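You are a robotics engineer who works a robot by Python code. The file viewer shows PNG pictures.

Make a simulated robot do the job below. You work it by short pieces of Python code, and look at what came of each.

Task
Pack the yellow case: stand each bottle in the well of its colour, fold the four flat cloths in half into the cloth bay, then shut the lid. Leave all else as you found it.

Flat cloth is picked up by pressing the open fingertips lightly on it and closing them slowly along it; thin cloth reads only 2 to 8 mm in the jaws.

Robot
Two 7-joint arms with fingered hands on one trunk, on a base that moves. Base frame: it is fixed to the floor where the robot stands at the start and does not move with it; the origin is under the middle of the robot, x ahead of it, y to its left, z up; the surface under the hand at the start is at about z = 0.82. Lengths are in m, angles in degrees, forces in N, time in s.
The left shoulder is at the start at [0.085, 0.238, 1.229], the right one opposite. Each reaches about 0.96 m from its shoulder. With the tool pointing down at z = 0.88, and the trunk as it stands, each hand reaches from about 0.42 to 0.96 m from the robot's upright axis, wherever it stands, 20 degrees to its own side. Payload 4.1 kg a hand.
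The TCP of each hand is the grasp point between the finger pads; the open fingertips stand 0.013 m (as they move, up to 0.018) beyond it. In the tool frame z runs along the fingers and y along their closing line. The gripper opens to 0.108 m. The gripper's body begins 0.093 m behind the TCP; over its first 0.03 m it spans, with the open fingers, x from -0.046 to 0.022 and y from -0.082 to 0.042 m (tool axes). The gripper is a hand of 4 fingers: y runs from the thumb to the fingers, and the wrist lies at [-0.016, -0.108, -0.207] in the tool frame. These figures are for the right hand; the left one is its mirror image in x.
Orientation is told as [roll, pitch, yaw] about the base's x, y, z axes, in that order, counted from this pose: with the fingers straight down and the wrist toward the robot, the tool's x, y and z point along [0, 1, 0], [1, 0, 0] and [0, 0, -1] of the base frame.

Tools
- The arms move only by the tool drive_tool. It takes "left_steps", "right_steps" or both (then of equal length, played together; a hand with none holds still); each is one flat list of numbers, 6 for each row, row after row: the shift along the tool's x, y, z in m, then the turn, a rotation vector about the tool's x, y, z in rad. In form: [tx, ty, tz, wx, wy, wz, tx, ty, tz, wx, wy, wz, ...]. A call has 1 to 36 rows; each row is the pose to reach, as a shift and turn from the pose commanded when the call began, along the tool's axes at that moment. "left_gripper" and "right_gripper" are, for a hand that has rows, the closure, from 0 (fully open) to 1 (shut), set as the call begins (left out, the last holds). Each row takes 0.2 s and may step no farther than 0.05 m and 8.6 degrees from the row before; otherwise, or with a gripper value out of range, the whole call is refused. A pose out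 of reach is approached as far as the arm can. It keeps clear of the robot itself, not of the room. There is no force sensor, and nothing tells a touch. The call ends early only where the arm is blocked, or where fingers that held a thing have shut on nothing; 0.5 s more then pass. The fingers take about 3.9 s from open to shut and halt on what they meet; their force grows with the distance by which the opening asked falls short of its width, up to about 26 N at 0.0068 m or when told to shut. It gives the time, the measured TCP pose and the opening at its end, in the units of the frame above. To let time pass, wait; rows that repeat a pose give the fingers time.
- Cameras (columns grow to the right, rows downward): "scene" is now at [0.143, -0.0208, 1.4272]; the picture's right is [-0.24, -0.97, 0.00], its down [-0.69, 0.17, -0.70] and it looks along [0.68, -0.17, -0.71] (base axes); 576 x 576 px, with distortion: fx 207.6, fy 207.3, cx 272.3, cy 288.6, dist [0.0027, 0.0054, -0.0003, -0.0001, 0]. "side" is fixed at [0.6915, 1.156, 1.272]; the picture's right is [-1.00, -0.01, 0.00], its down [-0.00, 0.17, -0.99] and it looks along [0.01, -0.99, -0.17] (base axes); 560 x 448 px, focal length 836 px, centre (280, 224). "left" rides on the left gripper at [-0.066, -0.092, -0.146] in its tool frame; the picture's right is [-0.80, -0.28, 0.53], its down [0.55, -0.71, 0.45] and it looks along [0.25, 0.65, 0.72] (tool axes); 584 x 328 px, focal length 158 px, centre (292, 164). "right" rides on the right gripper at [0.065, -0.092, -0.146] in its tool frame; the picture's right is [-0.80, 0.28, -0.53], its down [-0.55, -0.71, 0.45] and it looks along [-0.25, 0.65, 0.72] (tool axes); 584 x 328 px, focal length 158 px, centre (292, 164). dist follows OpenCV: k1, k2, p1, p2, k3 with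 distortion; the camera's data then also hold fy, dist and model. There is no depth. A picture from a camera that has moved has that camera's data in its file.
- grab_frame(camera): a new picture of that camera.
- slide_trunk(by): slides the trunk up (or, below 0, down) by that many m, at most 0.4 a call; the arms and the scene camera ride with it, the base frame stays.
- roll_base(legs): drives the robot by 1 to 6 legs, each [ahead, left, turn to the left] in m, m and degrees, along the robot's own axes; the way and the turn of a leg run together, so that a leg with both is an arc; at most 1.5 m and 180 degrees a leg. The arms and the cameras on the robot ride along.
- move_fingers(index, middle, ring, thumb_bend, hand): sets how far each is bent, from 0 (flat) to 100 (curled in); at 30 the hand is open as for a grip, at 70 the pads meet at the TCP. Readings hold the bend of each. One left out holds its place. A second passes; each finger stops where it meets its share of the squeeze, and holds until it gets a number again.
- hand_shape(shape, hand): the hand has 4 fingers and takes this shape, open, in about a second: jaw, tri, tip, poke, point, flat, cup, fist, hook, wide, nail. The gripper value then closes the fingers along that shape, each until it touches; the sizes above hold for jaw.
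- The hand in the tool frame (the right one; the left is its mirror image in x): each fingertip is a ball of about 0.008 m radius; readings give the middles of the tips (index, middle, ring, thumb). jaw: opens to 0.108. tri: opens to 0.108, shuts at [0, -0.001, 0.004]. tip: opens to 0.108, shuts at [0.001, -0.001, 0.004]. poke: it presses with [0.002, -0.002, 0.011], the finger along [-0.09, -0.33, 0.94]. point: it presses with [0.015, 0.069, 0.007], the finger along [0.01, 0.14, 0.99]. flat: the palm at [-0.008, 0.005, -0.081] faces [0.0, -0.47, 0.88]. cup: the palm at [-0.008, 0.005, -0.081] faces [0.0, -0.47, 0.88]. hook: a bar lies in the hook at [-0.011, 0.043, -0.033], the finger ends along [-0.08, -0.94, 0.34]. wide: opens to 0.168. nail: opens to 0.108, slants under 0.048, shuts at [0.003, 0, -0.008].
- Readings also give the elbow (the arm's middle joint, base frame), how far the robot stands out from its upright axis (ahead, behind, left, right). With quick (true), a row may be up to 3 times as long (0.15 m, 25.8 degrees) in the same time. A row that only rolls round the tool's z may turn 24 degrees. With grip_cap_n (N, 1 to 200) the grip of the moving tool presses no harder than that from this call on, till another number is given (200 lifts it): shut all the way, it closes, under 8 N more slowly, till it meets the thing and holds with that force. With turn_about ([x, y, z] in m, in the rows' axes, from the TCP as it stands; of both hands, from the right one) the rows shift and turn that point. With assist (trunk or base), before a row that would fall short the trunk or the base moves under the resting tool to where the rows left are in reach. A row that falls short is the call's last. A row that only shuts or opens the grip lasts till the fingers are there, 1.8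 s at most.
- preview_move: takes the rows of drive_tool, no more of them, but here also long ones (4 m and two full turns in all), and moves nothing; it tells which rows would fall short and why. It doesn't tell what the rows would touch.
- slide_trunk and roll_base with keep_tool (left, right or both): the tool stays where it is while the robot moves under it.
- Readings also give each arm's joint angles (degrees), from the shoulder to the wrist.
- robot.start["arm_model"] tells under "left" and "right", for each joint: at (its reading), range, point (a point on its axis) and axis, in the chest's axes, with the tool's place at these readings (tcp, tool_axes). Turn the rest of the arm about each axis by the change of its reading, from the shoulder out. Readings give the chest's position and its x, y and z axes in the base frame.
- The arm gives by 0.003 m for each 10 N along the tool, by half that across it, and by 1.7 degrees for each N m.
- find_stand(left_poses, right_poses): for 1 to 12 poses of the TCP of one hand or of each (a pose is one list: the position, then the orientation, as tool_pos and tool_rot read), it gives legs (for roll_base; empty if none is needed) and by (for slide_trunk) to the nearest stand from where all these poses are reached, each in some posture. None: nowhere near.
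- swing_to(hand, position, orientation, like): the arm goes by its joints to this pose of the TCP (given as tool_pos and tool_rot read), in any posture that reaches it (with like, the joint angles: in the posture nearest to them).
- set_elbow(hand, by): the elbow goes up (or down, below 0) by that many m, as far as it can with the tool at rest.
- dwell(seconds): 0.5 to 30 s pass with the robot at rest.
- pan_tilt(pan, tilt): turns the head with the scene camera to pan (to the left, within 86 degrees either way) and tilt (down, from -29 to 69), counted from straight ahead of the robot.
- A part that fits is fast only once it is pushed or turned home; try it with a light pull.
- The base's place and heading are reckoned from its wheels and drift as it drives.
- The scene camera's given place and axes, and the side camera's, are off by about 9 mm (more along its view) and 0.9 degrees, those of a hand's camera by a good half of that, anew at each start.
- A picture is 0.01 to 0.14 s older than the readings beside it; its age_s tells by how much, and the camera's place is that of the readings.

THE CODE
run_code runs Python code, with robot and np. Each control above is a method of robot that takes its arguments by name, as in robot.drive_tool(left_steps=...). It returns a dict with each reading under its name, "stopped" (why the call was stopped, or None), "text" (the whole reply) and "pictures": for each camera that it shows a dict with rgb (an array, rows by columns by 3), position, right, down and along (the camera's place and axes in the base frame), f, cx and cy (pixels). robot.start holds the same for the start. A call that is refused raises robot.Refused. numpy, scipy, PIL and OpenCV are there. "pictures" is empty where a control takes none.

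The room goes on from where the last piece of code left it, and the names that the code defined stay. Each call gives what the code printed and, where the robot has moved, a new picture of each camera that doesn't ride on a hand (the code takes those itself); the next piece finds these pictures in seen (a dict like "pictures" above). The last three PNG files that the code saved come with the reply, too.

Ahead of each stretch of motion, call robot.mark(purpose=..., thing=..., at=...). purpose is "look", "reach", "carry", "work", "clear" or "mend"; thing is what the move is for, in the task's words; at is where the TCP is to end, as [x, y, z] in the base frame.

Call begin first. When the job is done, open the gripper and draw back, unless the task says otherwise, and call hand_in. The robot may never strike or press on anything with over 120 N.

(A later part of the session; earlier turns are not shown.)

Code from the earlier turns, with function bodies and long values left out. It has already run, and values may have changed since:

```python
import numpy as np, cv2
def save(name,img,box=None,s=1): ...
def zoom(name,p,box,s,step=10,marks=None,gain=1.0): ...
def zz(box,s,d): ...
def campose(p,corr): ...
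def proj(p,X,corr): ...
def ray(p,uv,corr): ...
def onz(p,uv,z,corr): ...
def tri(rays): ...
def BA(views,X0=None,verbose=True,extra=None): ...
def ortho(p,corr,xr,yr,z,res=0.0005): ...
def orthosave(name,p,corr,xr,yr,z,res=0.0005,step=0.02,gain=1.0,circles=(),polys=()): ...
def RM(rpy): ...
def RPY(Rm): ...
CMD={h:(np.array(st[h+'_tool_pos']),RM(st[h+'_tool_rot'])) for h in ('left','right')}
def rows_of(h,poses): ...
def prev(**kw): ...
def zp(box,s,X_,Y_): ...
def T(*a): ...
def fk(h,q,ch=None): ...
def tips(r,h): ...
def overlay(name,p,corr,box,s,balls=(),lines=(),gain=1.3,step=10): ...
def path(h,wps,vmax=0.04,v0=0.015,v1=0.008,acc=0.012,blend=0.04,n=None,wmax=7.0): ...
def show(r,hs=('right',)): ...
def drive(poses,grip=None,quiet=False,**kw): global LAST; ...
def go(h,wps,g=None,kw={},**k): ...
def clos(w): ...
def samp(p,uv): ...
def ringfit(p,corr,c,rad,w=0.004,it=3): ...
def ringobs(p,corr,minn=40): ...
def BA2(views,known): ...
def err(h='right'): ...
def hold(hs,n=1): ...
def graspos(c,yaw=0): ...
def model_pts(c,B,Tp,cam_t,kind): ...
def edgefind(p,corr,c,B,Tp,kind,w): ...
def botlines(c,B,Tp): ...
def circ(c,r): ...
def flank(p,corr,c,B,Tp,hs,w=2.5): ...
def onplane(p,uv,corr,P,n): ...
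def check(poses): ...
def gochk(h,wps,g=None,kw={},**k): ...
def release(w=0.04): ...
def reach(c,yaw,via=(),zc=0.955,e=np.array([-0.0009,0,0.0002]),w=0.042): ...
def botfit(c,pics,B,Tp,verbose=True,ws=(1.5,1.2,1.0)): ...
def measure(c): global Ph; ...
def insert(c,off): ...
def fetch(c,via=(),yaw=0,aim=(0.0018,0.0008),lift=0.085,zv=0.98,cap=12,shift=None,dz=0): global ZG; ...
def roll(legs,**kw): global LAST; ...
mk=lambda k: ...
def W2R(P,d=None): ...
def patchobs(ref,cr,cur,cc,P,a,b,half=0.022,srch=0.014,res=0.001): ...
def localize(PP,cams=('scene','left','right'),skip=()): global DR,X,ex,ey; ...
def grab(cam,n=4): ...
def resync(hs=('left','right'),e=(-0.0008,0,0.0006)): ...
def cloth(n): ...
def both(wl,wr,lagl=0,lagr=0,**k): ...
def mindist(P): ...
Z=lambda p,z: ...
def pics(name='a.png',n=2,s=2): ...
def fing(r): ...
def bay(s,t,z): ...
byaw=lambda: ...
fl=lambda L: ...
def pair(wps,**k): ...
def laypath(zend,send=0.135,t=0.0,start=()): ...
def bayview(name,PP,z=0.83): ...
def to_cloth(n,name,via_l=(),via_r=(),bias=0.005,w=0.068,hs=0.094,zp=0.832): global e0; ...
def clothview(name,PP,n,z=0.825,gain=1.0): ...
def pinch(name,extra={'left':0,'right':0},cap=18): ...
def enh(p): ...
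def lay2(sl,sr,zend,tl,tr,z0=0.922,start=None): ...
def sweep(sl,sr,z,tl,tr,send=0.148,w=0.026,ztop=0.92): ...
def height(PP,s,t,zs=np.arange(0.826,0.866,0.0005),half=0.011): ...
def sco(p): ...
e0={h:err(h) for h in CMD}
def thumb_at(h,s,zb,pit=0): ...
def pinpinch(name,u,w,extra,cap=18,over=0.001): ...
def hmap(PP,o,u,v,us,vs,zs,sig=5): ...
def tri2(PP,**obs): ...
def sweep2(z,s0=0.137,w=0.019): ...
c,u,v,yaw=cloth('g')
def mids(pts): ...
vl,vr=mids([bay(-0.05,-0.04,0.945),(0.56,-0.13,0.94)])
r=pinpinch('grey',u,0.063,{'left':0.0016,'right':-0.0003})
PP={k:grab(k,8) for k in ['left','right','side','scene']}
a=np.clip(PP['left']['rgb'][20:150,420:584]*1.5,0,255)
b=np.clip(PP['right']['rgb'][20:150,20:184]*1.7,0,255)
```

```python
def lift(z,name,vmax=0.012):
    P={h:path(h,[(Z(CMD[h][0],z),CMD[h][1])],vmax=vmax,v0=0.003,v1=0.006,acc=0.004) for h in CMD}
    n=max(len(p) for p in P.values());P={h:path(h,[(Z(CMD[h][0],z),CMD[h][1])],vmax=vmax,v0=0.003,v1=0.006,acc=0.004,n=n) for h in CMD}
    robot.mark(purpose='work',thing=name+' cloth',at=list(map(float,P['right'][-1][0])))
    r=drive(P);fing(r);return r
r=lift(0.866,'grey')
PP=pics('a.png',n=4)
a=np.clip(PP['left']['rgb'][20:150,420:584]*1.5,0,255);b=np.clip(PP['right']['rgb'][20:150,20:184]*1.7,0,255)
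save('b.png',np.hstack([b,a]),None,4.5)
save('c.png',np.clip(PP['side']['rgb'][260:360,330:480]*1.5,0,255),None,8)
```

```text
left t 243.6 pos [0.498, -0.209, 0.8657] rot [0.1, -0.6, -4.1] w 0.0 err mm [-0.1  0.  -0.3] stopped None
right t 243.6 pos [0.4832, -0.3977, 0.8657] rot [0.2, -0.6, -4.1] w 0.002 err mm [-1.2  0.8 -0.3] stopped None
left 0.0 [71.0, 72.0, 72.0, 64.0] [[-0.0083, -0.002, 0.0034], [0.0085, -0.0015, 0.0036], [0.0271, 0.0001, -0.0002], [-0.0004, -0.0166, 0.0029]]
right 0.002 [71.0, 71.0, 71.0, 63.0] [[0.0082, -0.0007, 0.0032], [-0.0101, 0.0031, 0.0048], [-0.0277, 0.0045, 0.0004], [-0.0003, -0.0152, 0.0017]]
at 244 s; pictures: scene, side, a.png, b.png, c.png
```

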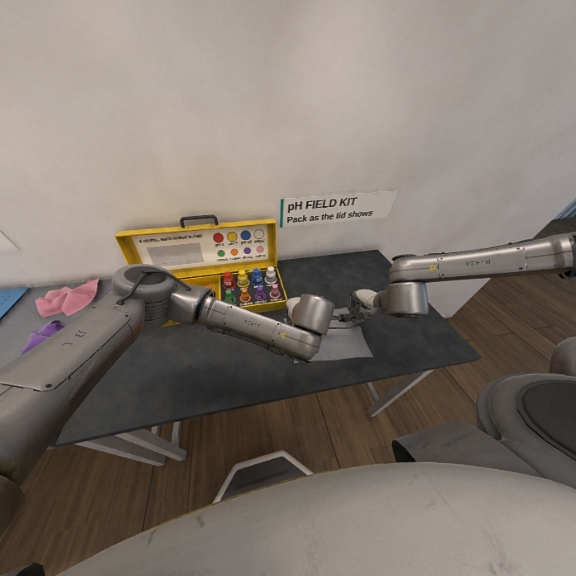

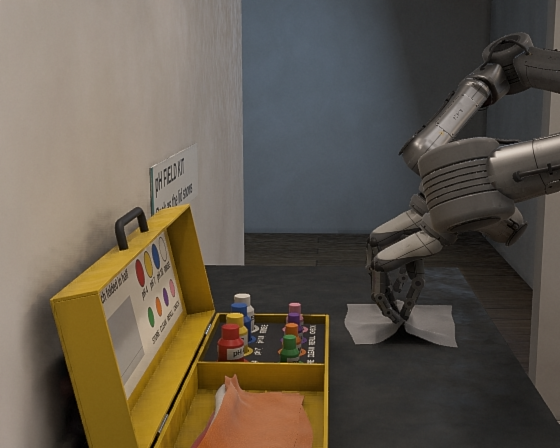

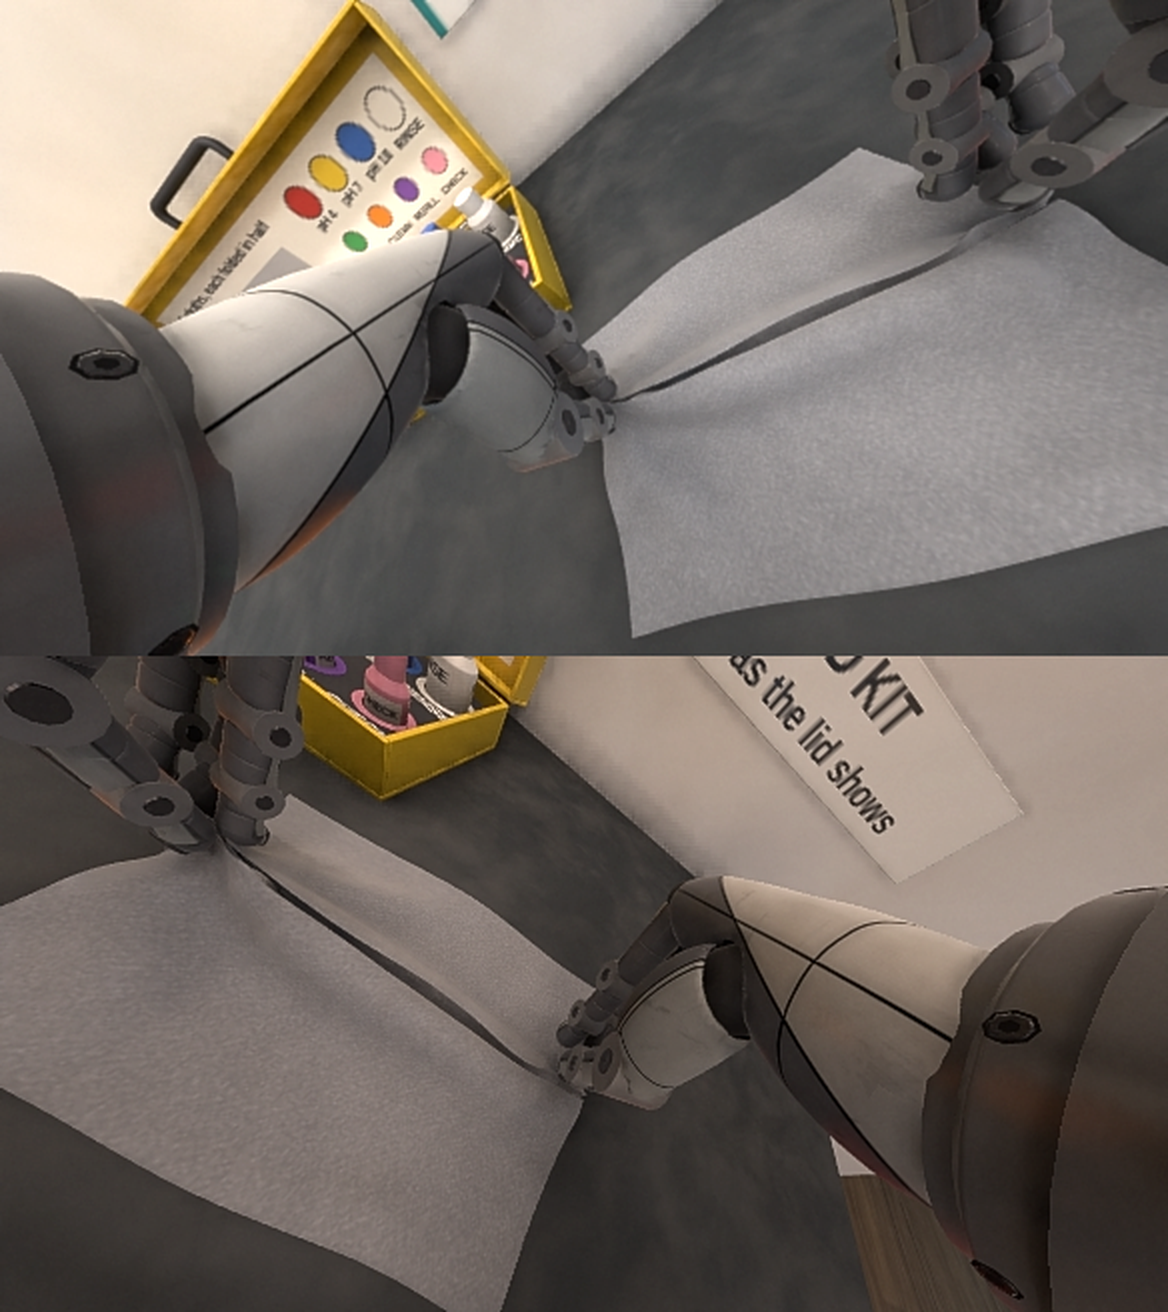

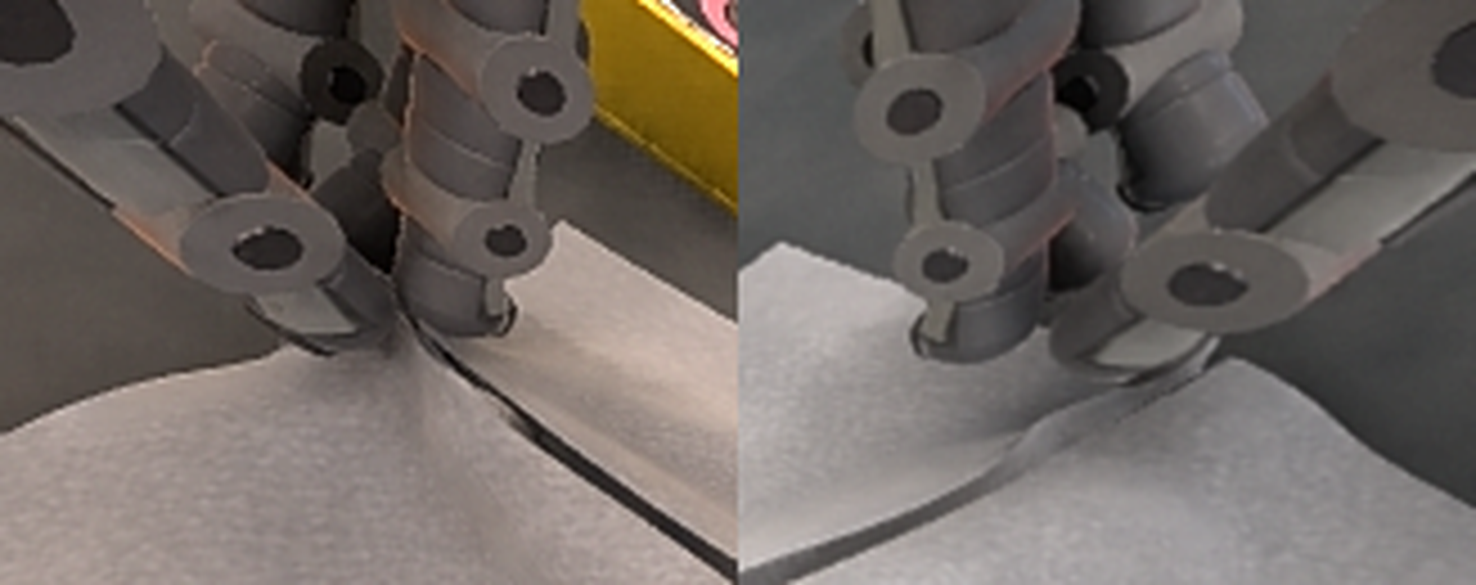

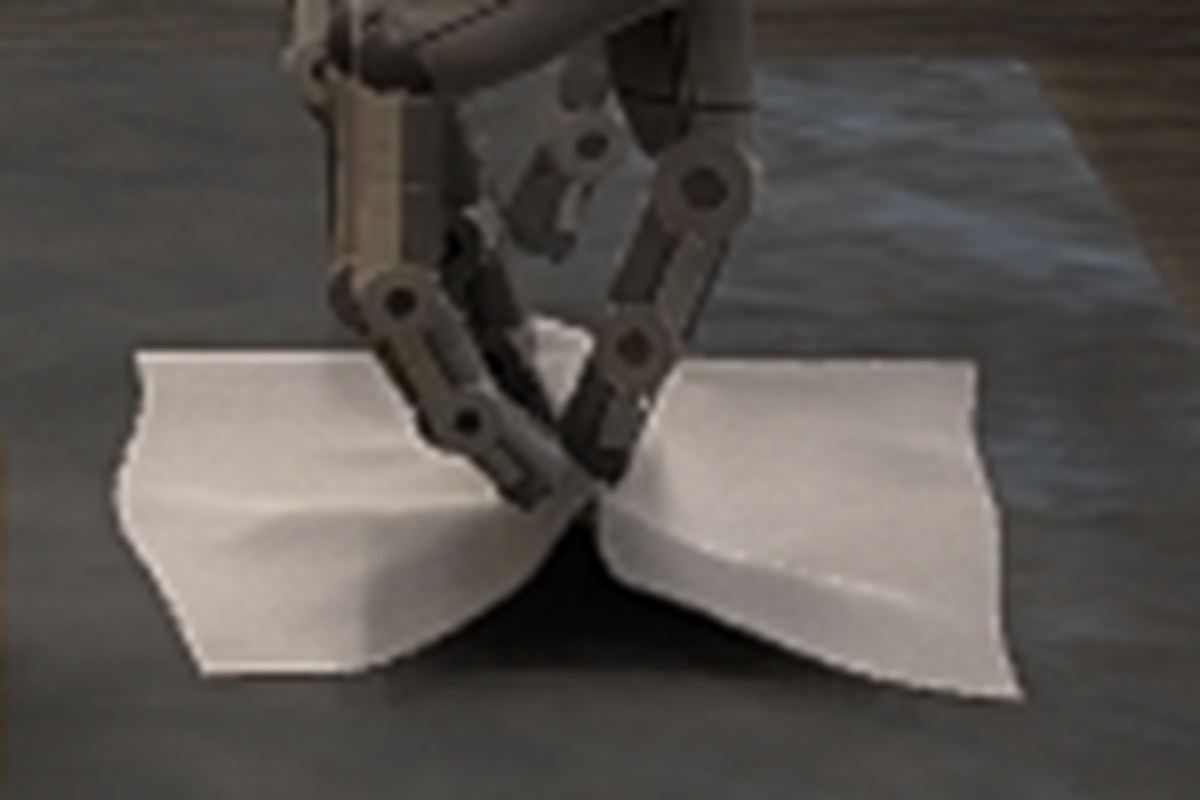

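```python
PP={k:grab(k,10) for k in ['left','right','side','scene']}
clothview('a.png',PP,'g',gain=1.4)
us=np.arange(0.10,-0.06,-0.0005);vs=np.arange(0.09,-0.12,-0.001);zs=np.arange(0.818,0.868,0.0005)
vol=hmap(PP,c,u,v,us,vs,zs,sig=4)
ims=[]
for j in (40,90,130,160):
    a=np.clip(vol[::-1,:,j],0,1)*255
    a=cv2.resize(a.astype(np.uint8),None,fx=3,fy=3,interpolation=cv2.INTER_NEAREST);a=np.dstack([a]*3).copy()
    for q in np.arange(-0.04,0.10,0.02): cv2.putText(a,'%.2f'%q,(int((0.10-q)*6000)-14,12),0,0.4,(0,255,255))
    for z in np.arange(0.825,0.865,0.01): cv2.putText(a,'%.3f'%z,(0,int((zs[-1]-z)*6000)+4),0,0.4,(0,255,0))
    cv2.putText(a,'v=%.3f'%vs[j],(800,280),0,0.6,(255,0,0));ims.append(a)
save('b.png',np.vstack(ims))
for h in CMD: print(h,(CMD[h][0]-c)@np.array([u,v]).T)
```

```text
left [0.0395 0.094 ]
right [ 0.0393 -0.096 ]
at 244 s; pictures: a.png, b.png
```

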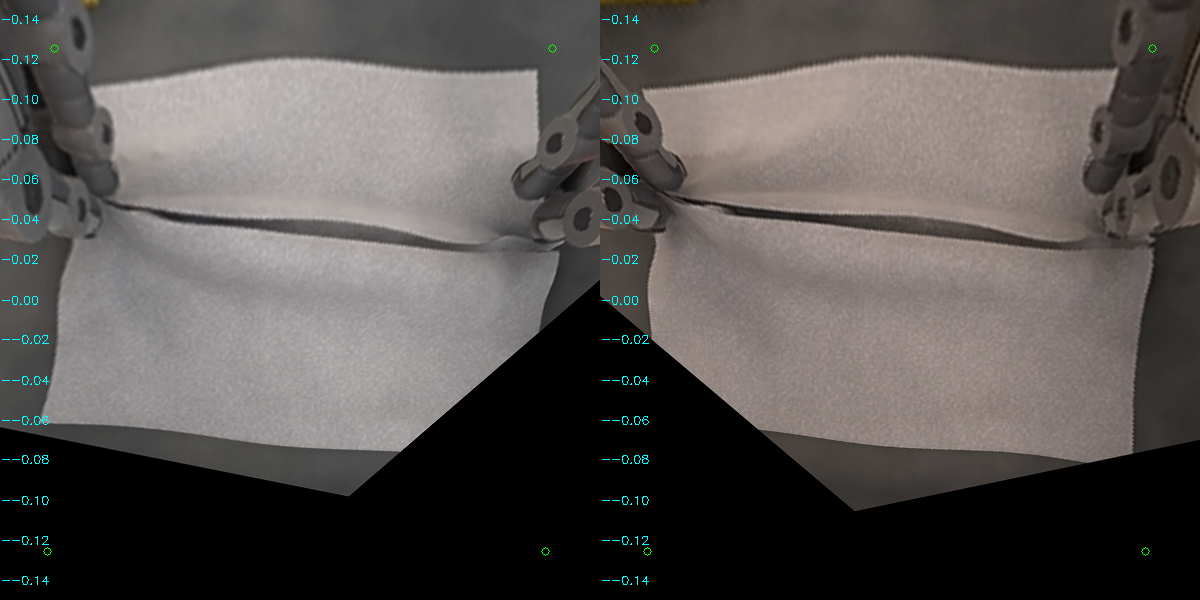

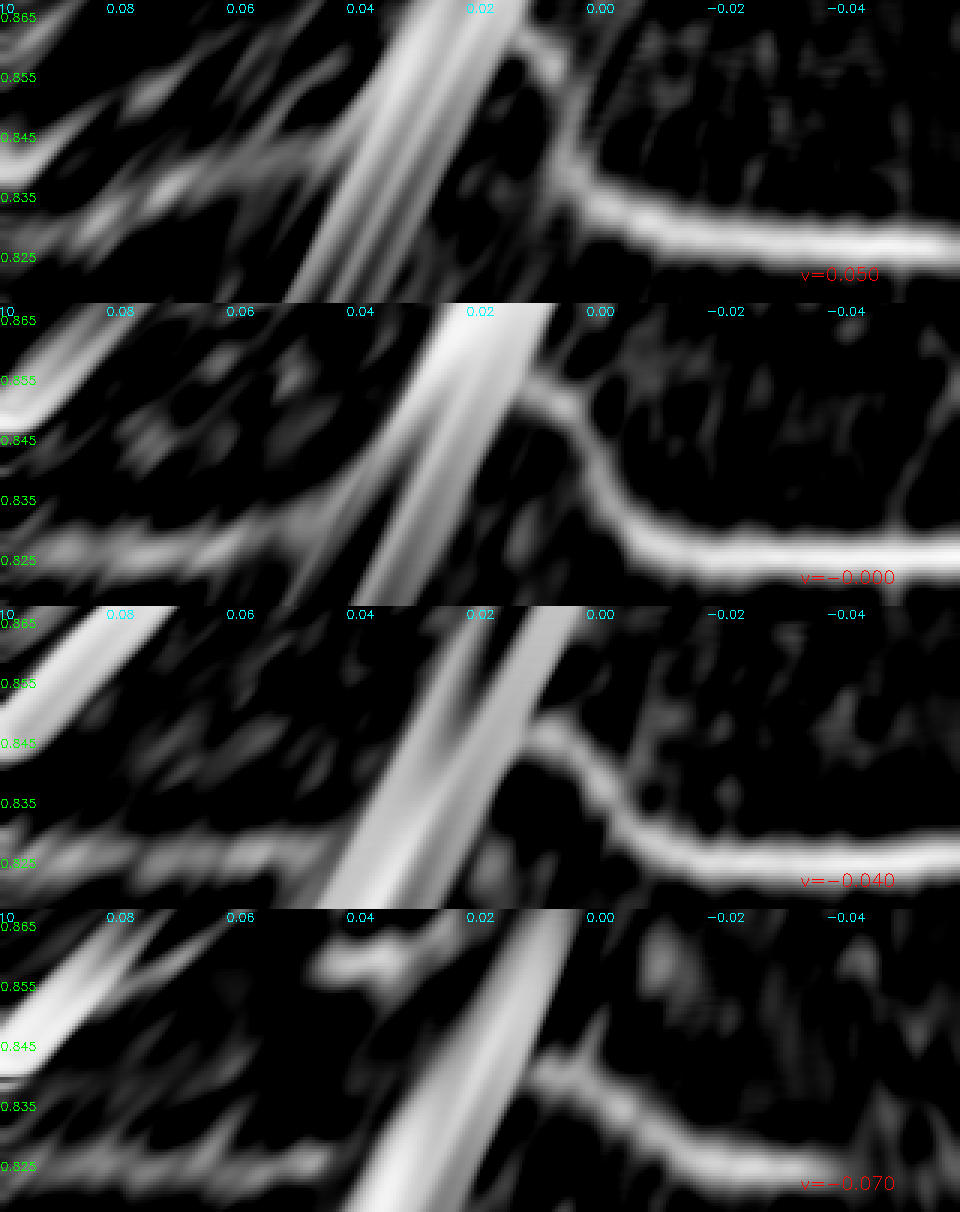

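```python
o=[0,-0.6,yaw]
def cp(a,b,z): return Z(c+u*a+v*b,z)
wl=[(cp(0.037,0.094,0.845),o,0.004),(cp(0.036,0.094,0.8313),o,0.004)]
wr=[(cp(0.016,-0.096,0.860),o,0.004),(cp(0.014,-0.096,0.8323),o,0.007)]
P=both(wl,wr,v0=0.003,v1=0.003,acc=0.003,blend=0.008);print(len(P['left']));assert check(P)
robot.mark(purpose='mend',thing='grey cloth',at=list(map(float,P['right'][-1][0])))
r=drive(P,{'right':clos(0.048)});fing(r)
PP=pics('a.png');clothview('b.png',PP,'g',gain=1.4)
save('c.png',np.clip(PP['side']['rgb'][260:360,330:480]*1.5,0,255),None,8)
```

```text
11
left t 246.5 pos [0.4946, -0.2084, 0.8328] rot [0.0, -0.7, -4.1] w 0.0 err mm [-0.   0.4  1.5] stopped None
right t 246.5 pos [0.4582, -0.396, 0.8341] rot [0.2, -0.5, -4.0] w 0.0463 err mm [-0.9  0.7  1.8] stopped None
left 0.0 [71.0, 72.0, 72.0, 64.0] [[-0.008, -0.0006, 0.004], [0.0085, -0.0015, 0.0036], [0.0271, 0.0001, -0.0002], [-0.0004, -0.0166, 0.0029]]
right 0.0463 [52.0, 52.0, 52.0, 52.0] [[0.0078, 0.031, 0.0047], [-0.0107, 0.0317, 0.0039], [-0.0283, 0.0315, 0.0001], [-0.0035, -0.0319, 0.002]]
at 246 s; pictures: scene, side, a.png, b.png, c.png
```

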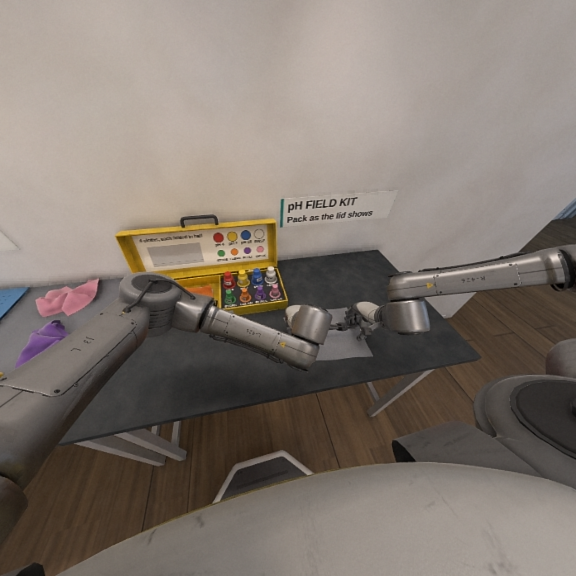

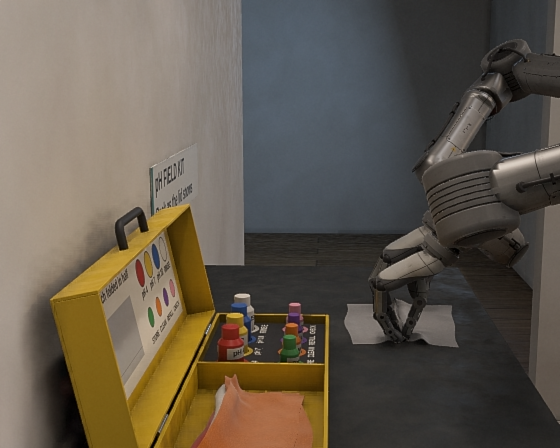

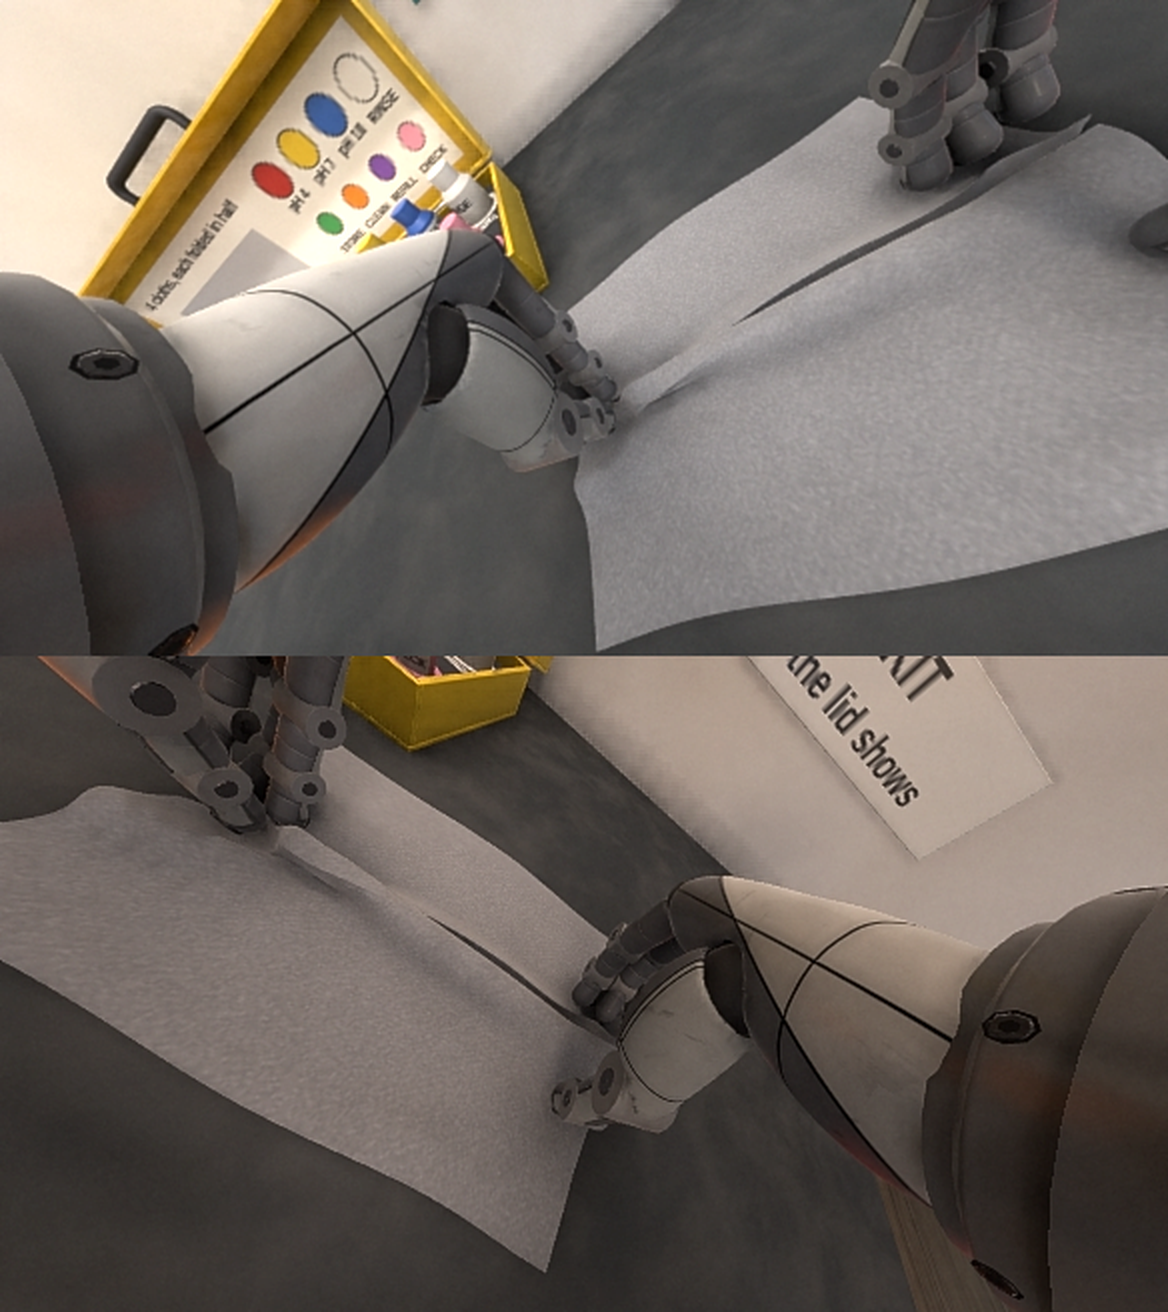

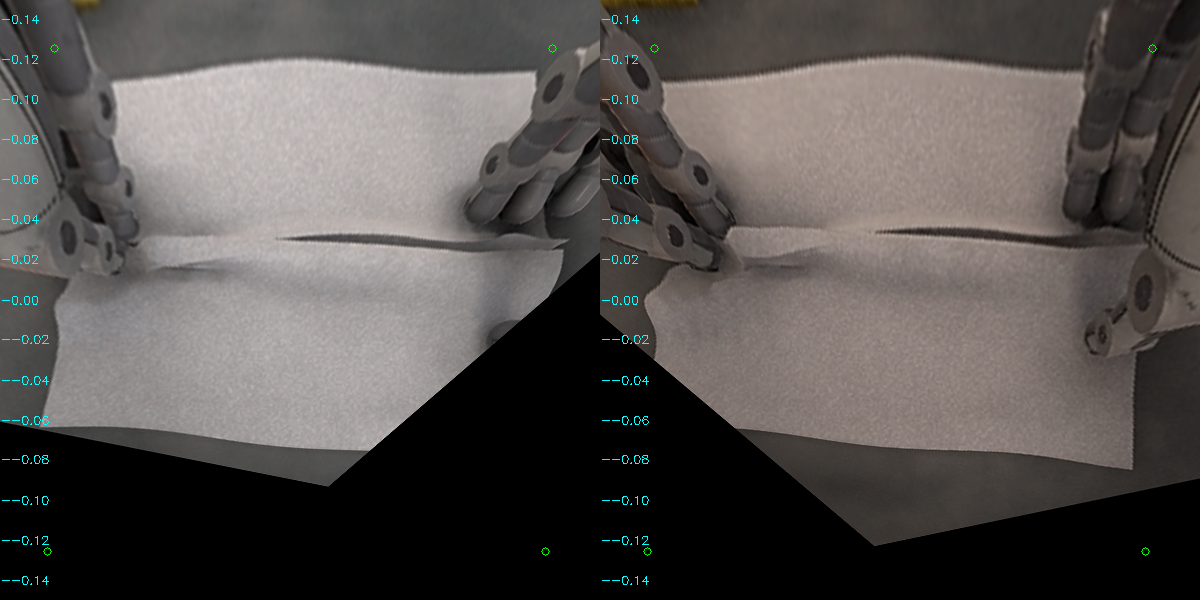

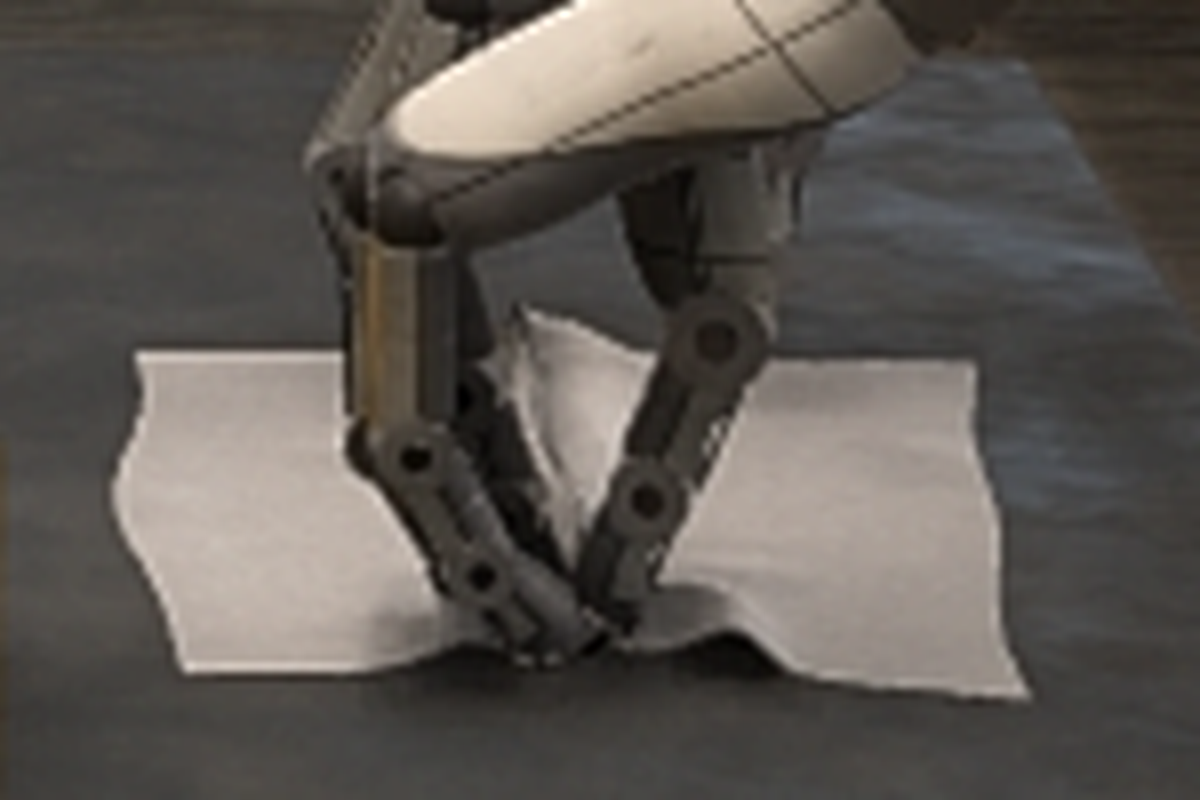

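```python
N=14
P={'left':[(CMD['left'][0]-u*0.034*min(1,(i+1)/13.0),CMD['left'][1]) for i in range(N)],
   'right':[(CMD['right'][0]-u*0.026*min(1,(i+1)/11.0),CMD['right'][1]) for i in range(N)]}
assert check(P)
robot.mark(purpose='mend',thing='grey cloth',at=list(map(float,P['right'][-1][0])))
r=drive(P,{'left':clos(0.072),'right':clos(0.099)});fing(r)
PP=pics('a.png',n=1);clothview('b.png',PP,'g',gain=1.4)
save('c.png',np.clip(PP['side']['rgb'][260:360,330:510]*1.5,0,255),None,7)
```

```text
left t 249.8 pos [0.4615, -0.2055, 0.8326] rot [0.0, -0.9, -4.1] w 0.0422 err mm [0.8 0.9 1.3] stopped None
right t 249.8 pos [0.4336, -0.3949, 0.8338] rot [0.0, -0.5, -3.9] w 0.0768 err mm [ 0.4 -0.   1.5] stopped None
left 0.0422 [54.0, 49.0, 56.0, 58.0] [[-0.0089, 0.0289, 0.0054], [0.0098, 0.0345, 0.0038], [0.0272, 0.0276, -0.0002], [0.0012, -0.0232, 0.0028]]
right 0.0768 [42.0, 38.0, 45.0, 43.0] [[0.0086, 0.0468, 0.0036], [-0.0103, 0.0509, 0.004], [-0.0286, 0.0425, -0.0003], [-0.0042, -0.042, 0.0032]]
at 250 s; pictures: scene, side, a.png, b.png, c.png
```

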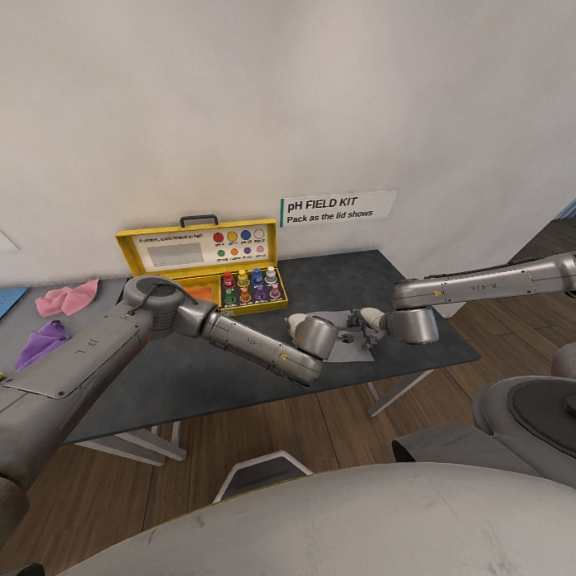

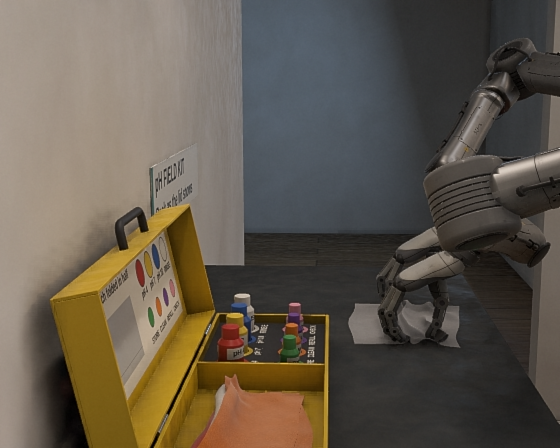

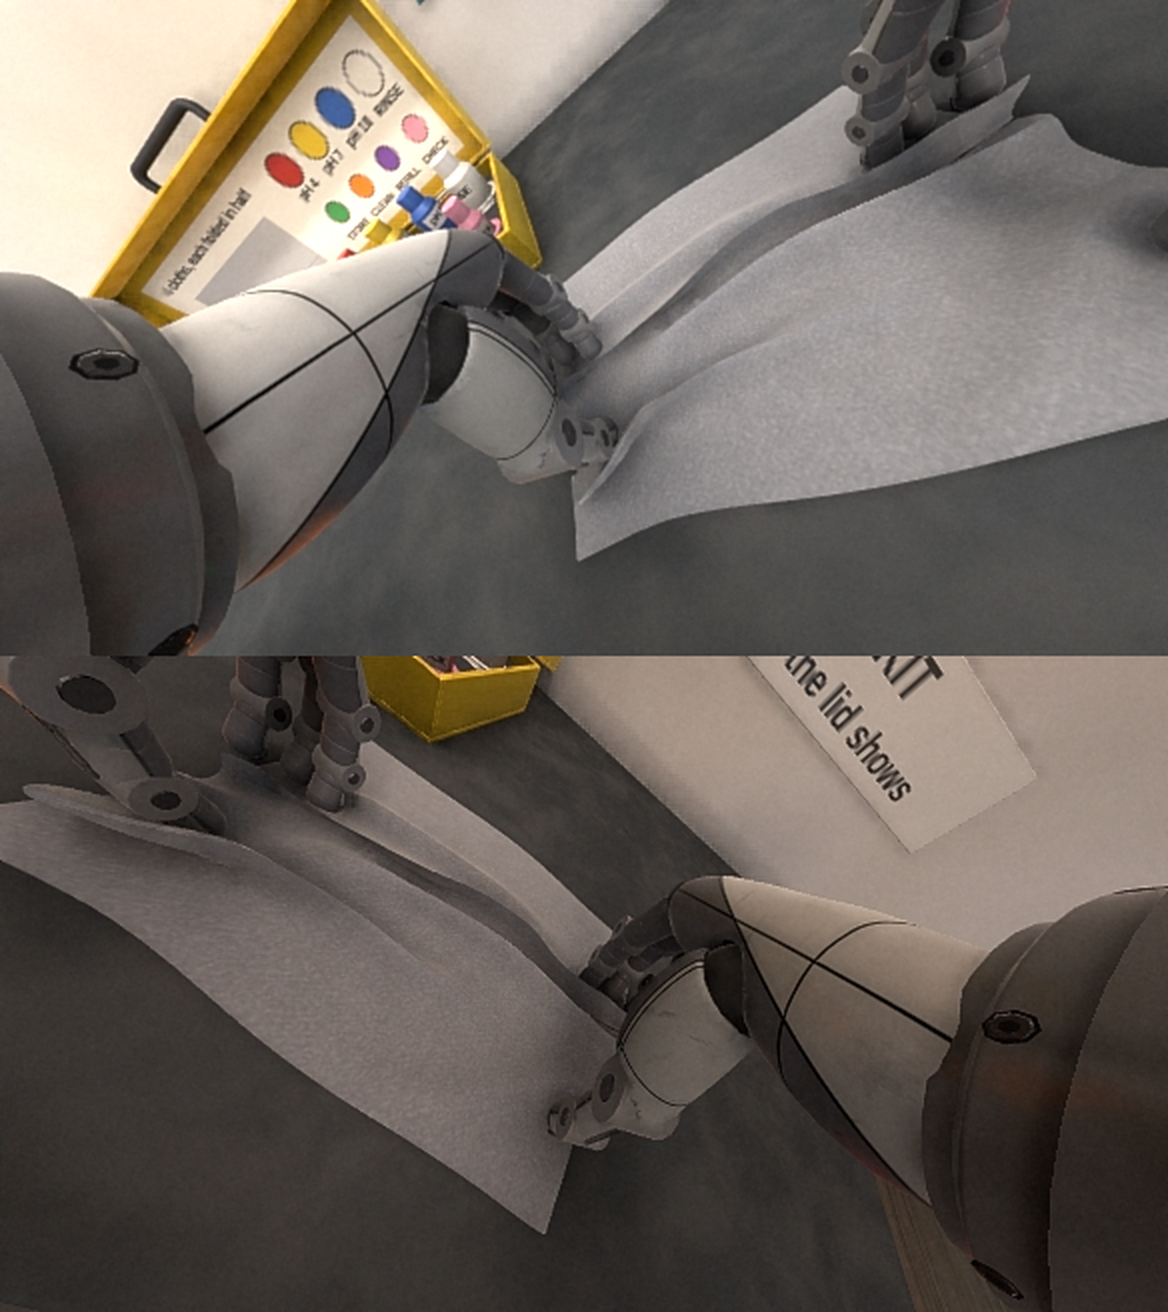

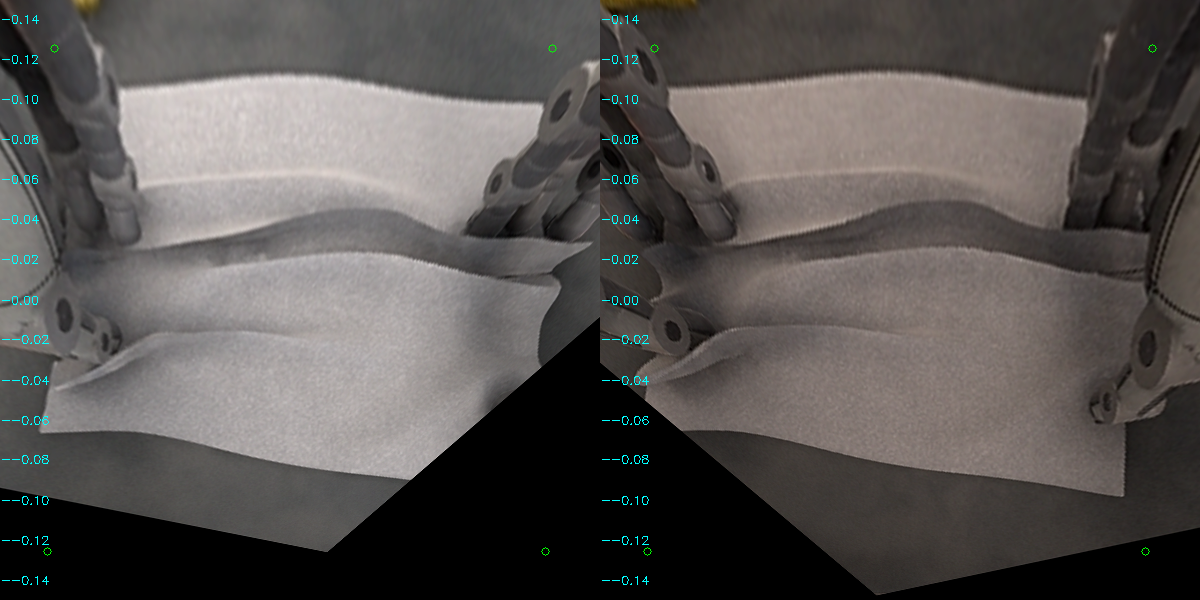

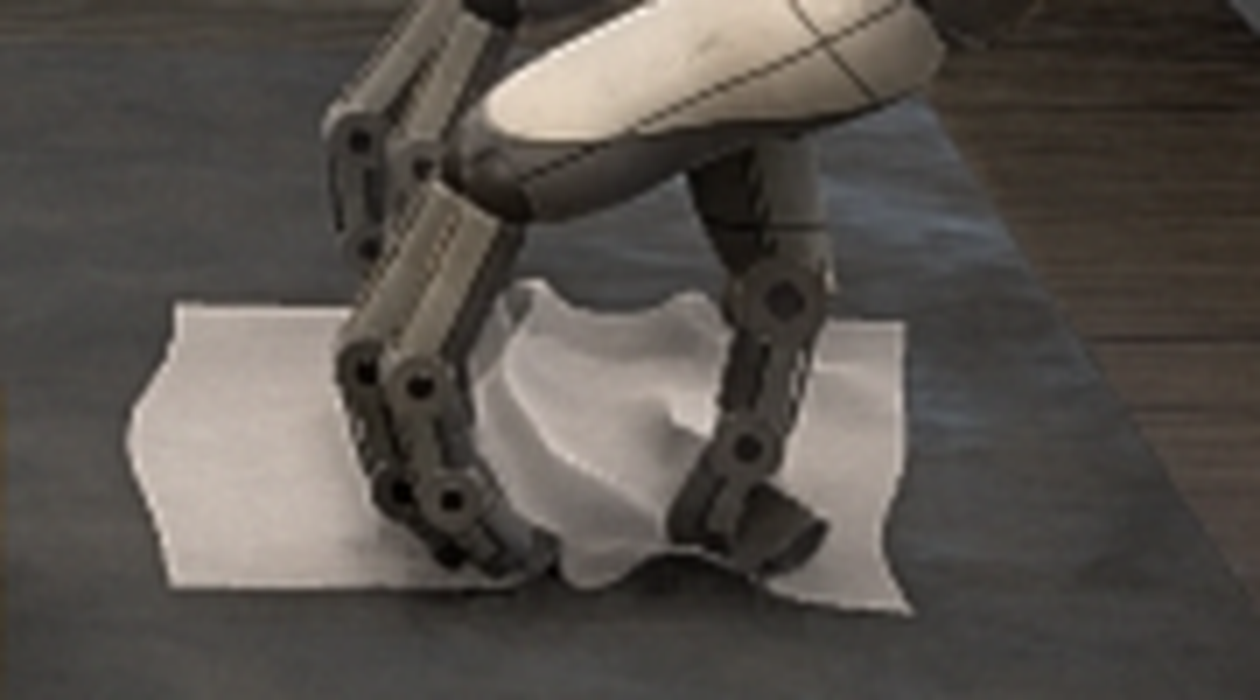

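```python
PP={k:grab(k,12) for k in ['left','right','side','scene']}
clothview('a.png',PP,'g',gain=1.5)
def profiles(name,PP,o,u,v,js=(0.065,0.035,0.0,-0.035,-0.065),u0=0.11,u1=-0.10,z0=0.818,z1=0.862):
    us=np.arange(u0,u1,-0.0005);vs=np.arange(0.1,-0.1,-0.001);zs=np.arange(z0,z1,0.0005)
    vol=hmap(PP,o,u,v,us,vs,zs,sig=3.5);ims=[]
    for vv in js:
        j=int(round((0.1-vv)/0.001));a=np.clip(vol[::-1,:,j],0,1)*255
        a=cv2.resize(a.astype(np.uint8),None,fx=3,fy=3,interpolation=cv2.INTER_NEAREST);a=np.dstack([a]*3).copy()
        for q in np.arange(-0.12,0.14,0.02): cv2.putText(a,'%.2f'%q,(int((u0-q)*6000)-14,12),0,0.4,(0,255,255))
        for z in np.arange(0.825,z1,0.01): cv2.putText(a,'%.3f'%z,(0,int((zs[-1]-z)*6000)+4),0,0.4,(0,255,0))
        cv2.putText(a,'v=%.3f'%vv,(a.shape[1]-130,50),0,0.6,(255,0,0));ims.append(a)
    save(name,np.vstack(ims))
profiles('b.png',PP,c,u,v)
save('c.png',np.clip(PP['side']['rgb'][280:355,340:475]*1.5,0,255),None,10)
```

```text
at 250 s; pictures: a.png, b.png, c.png
```

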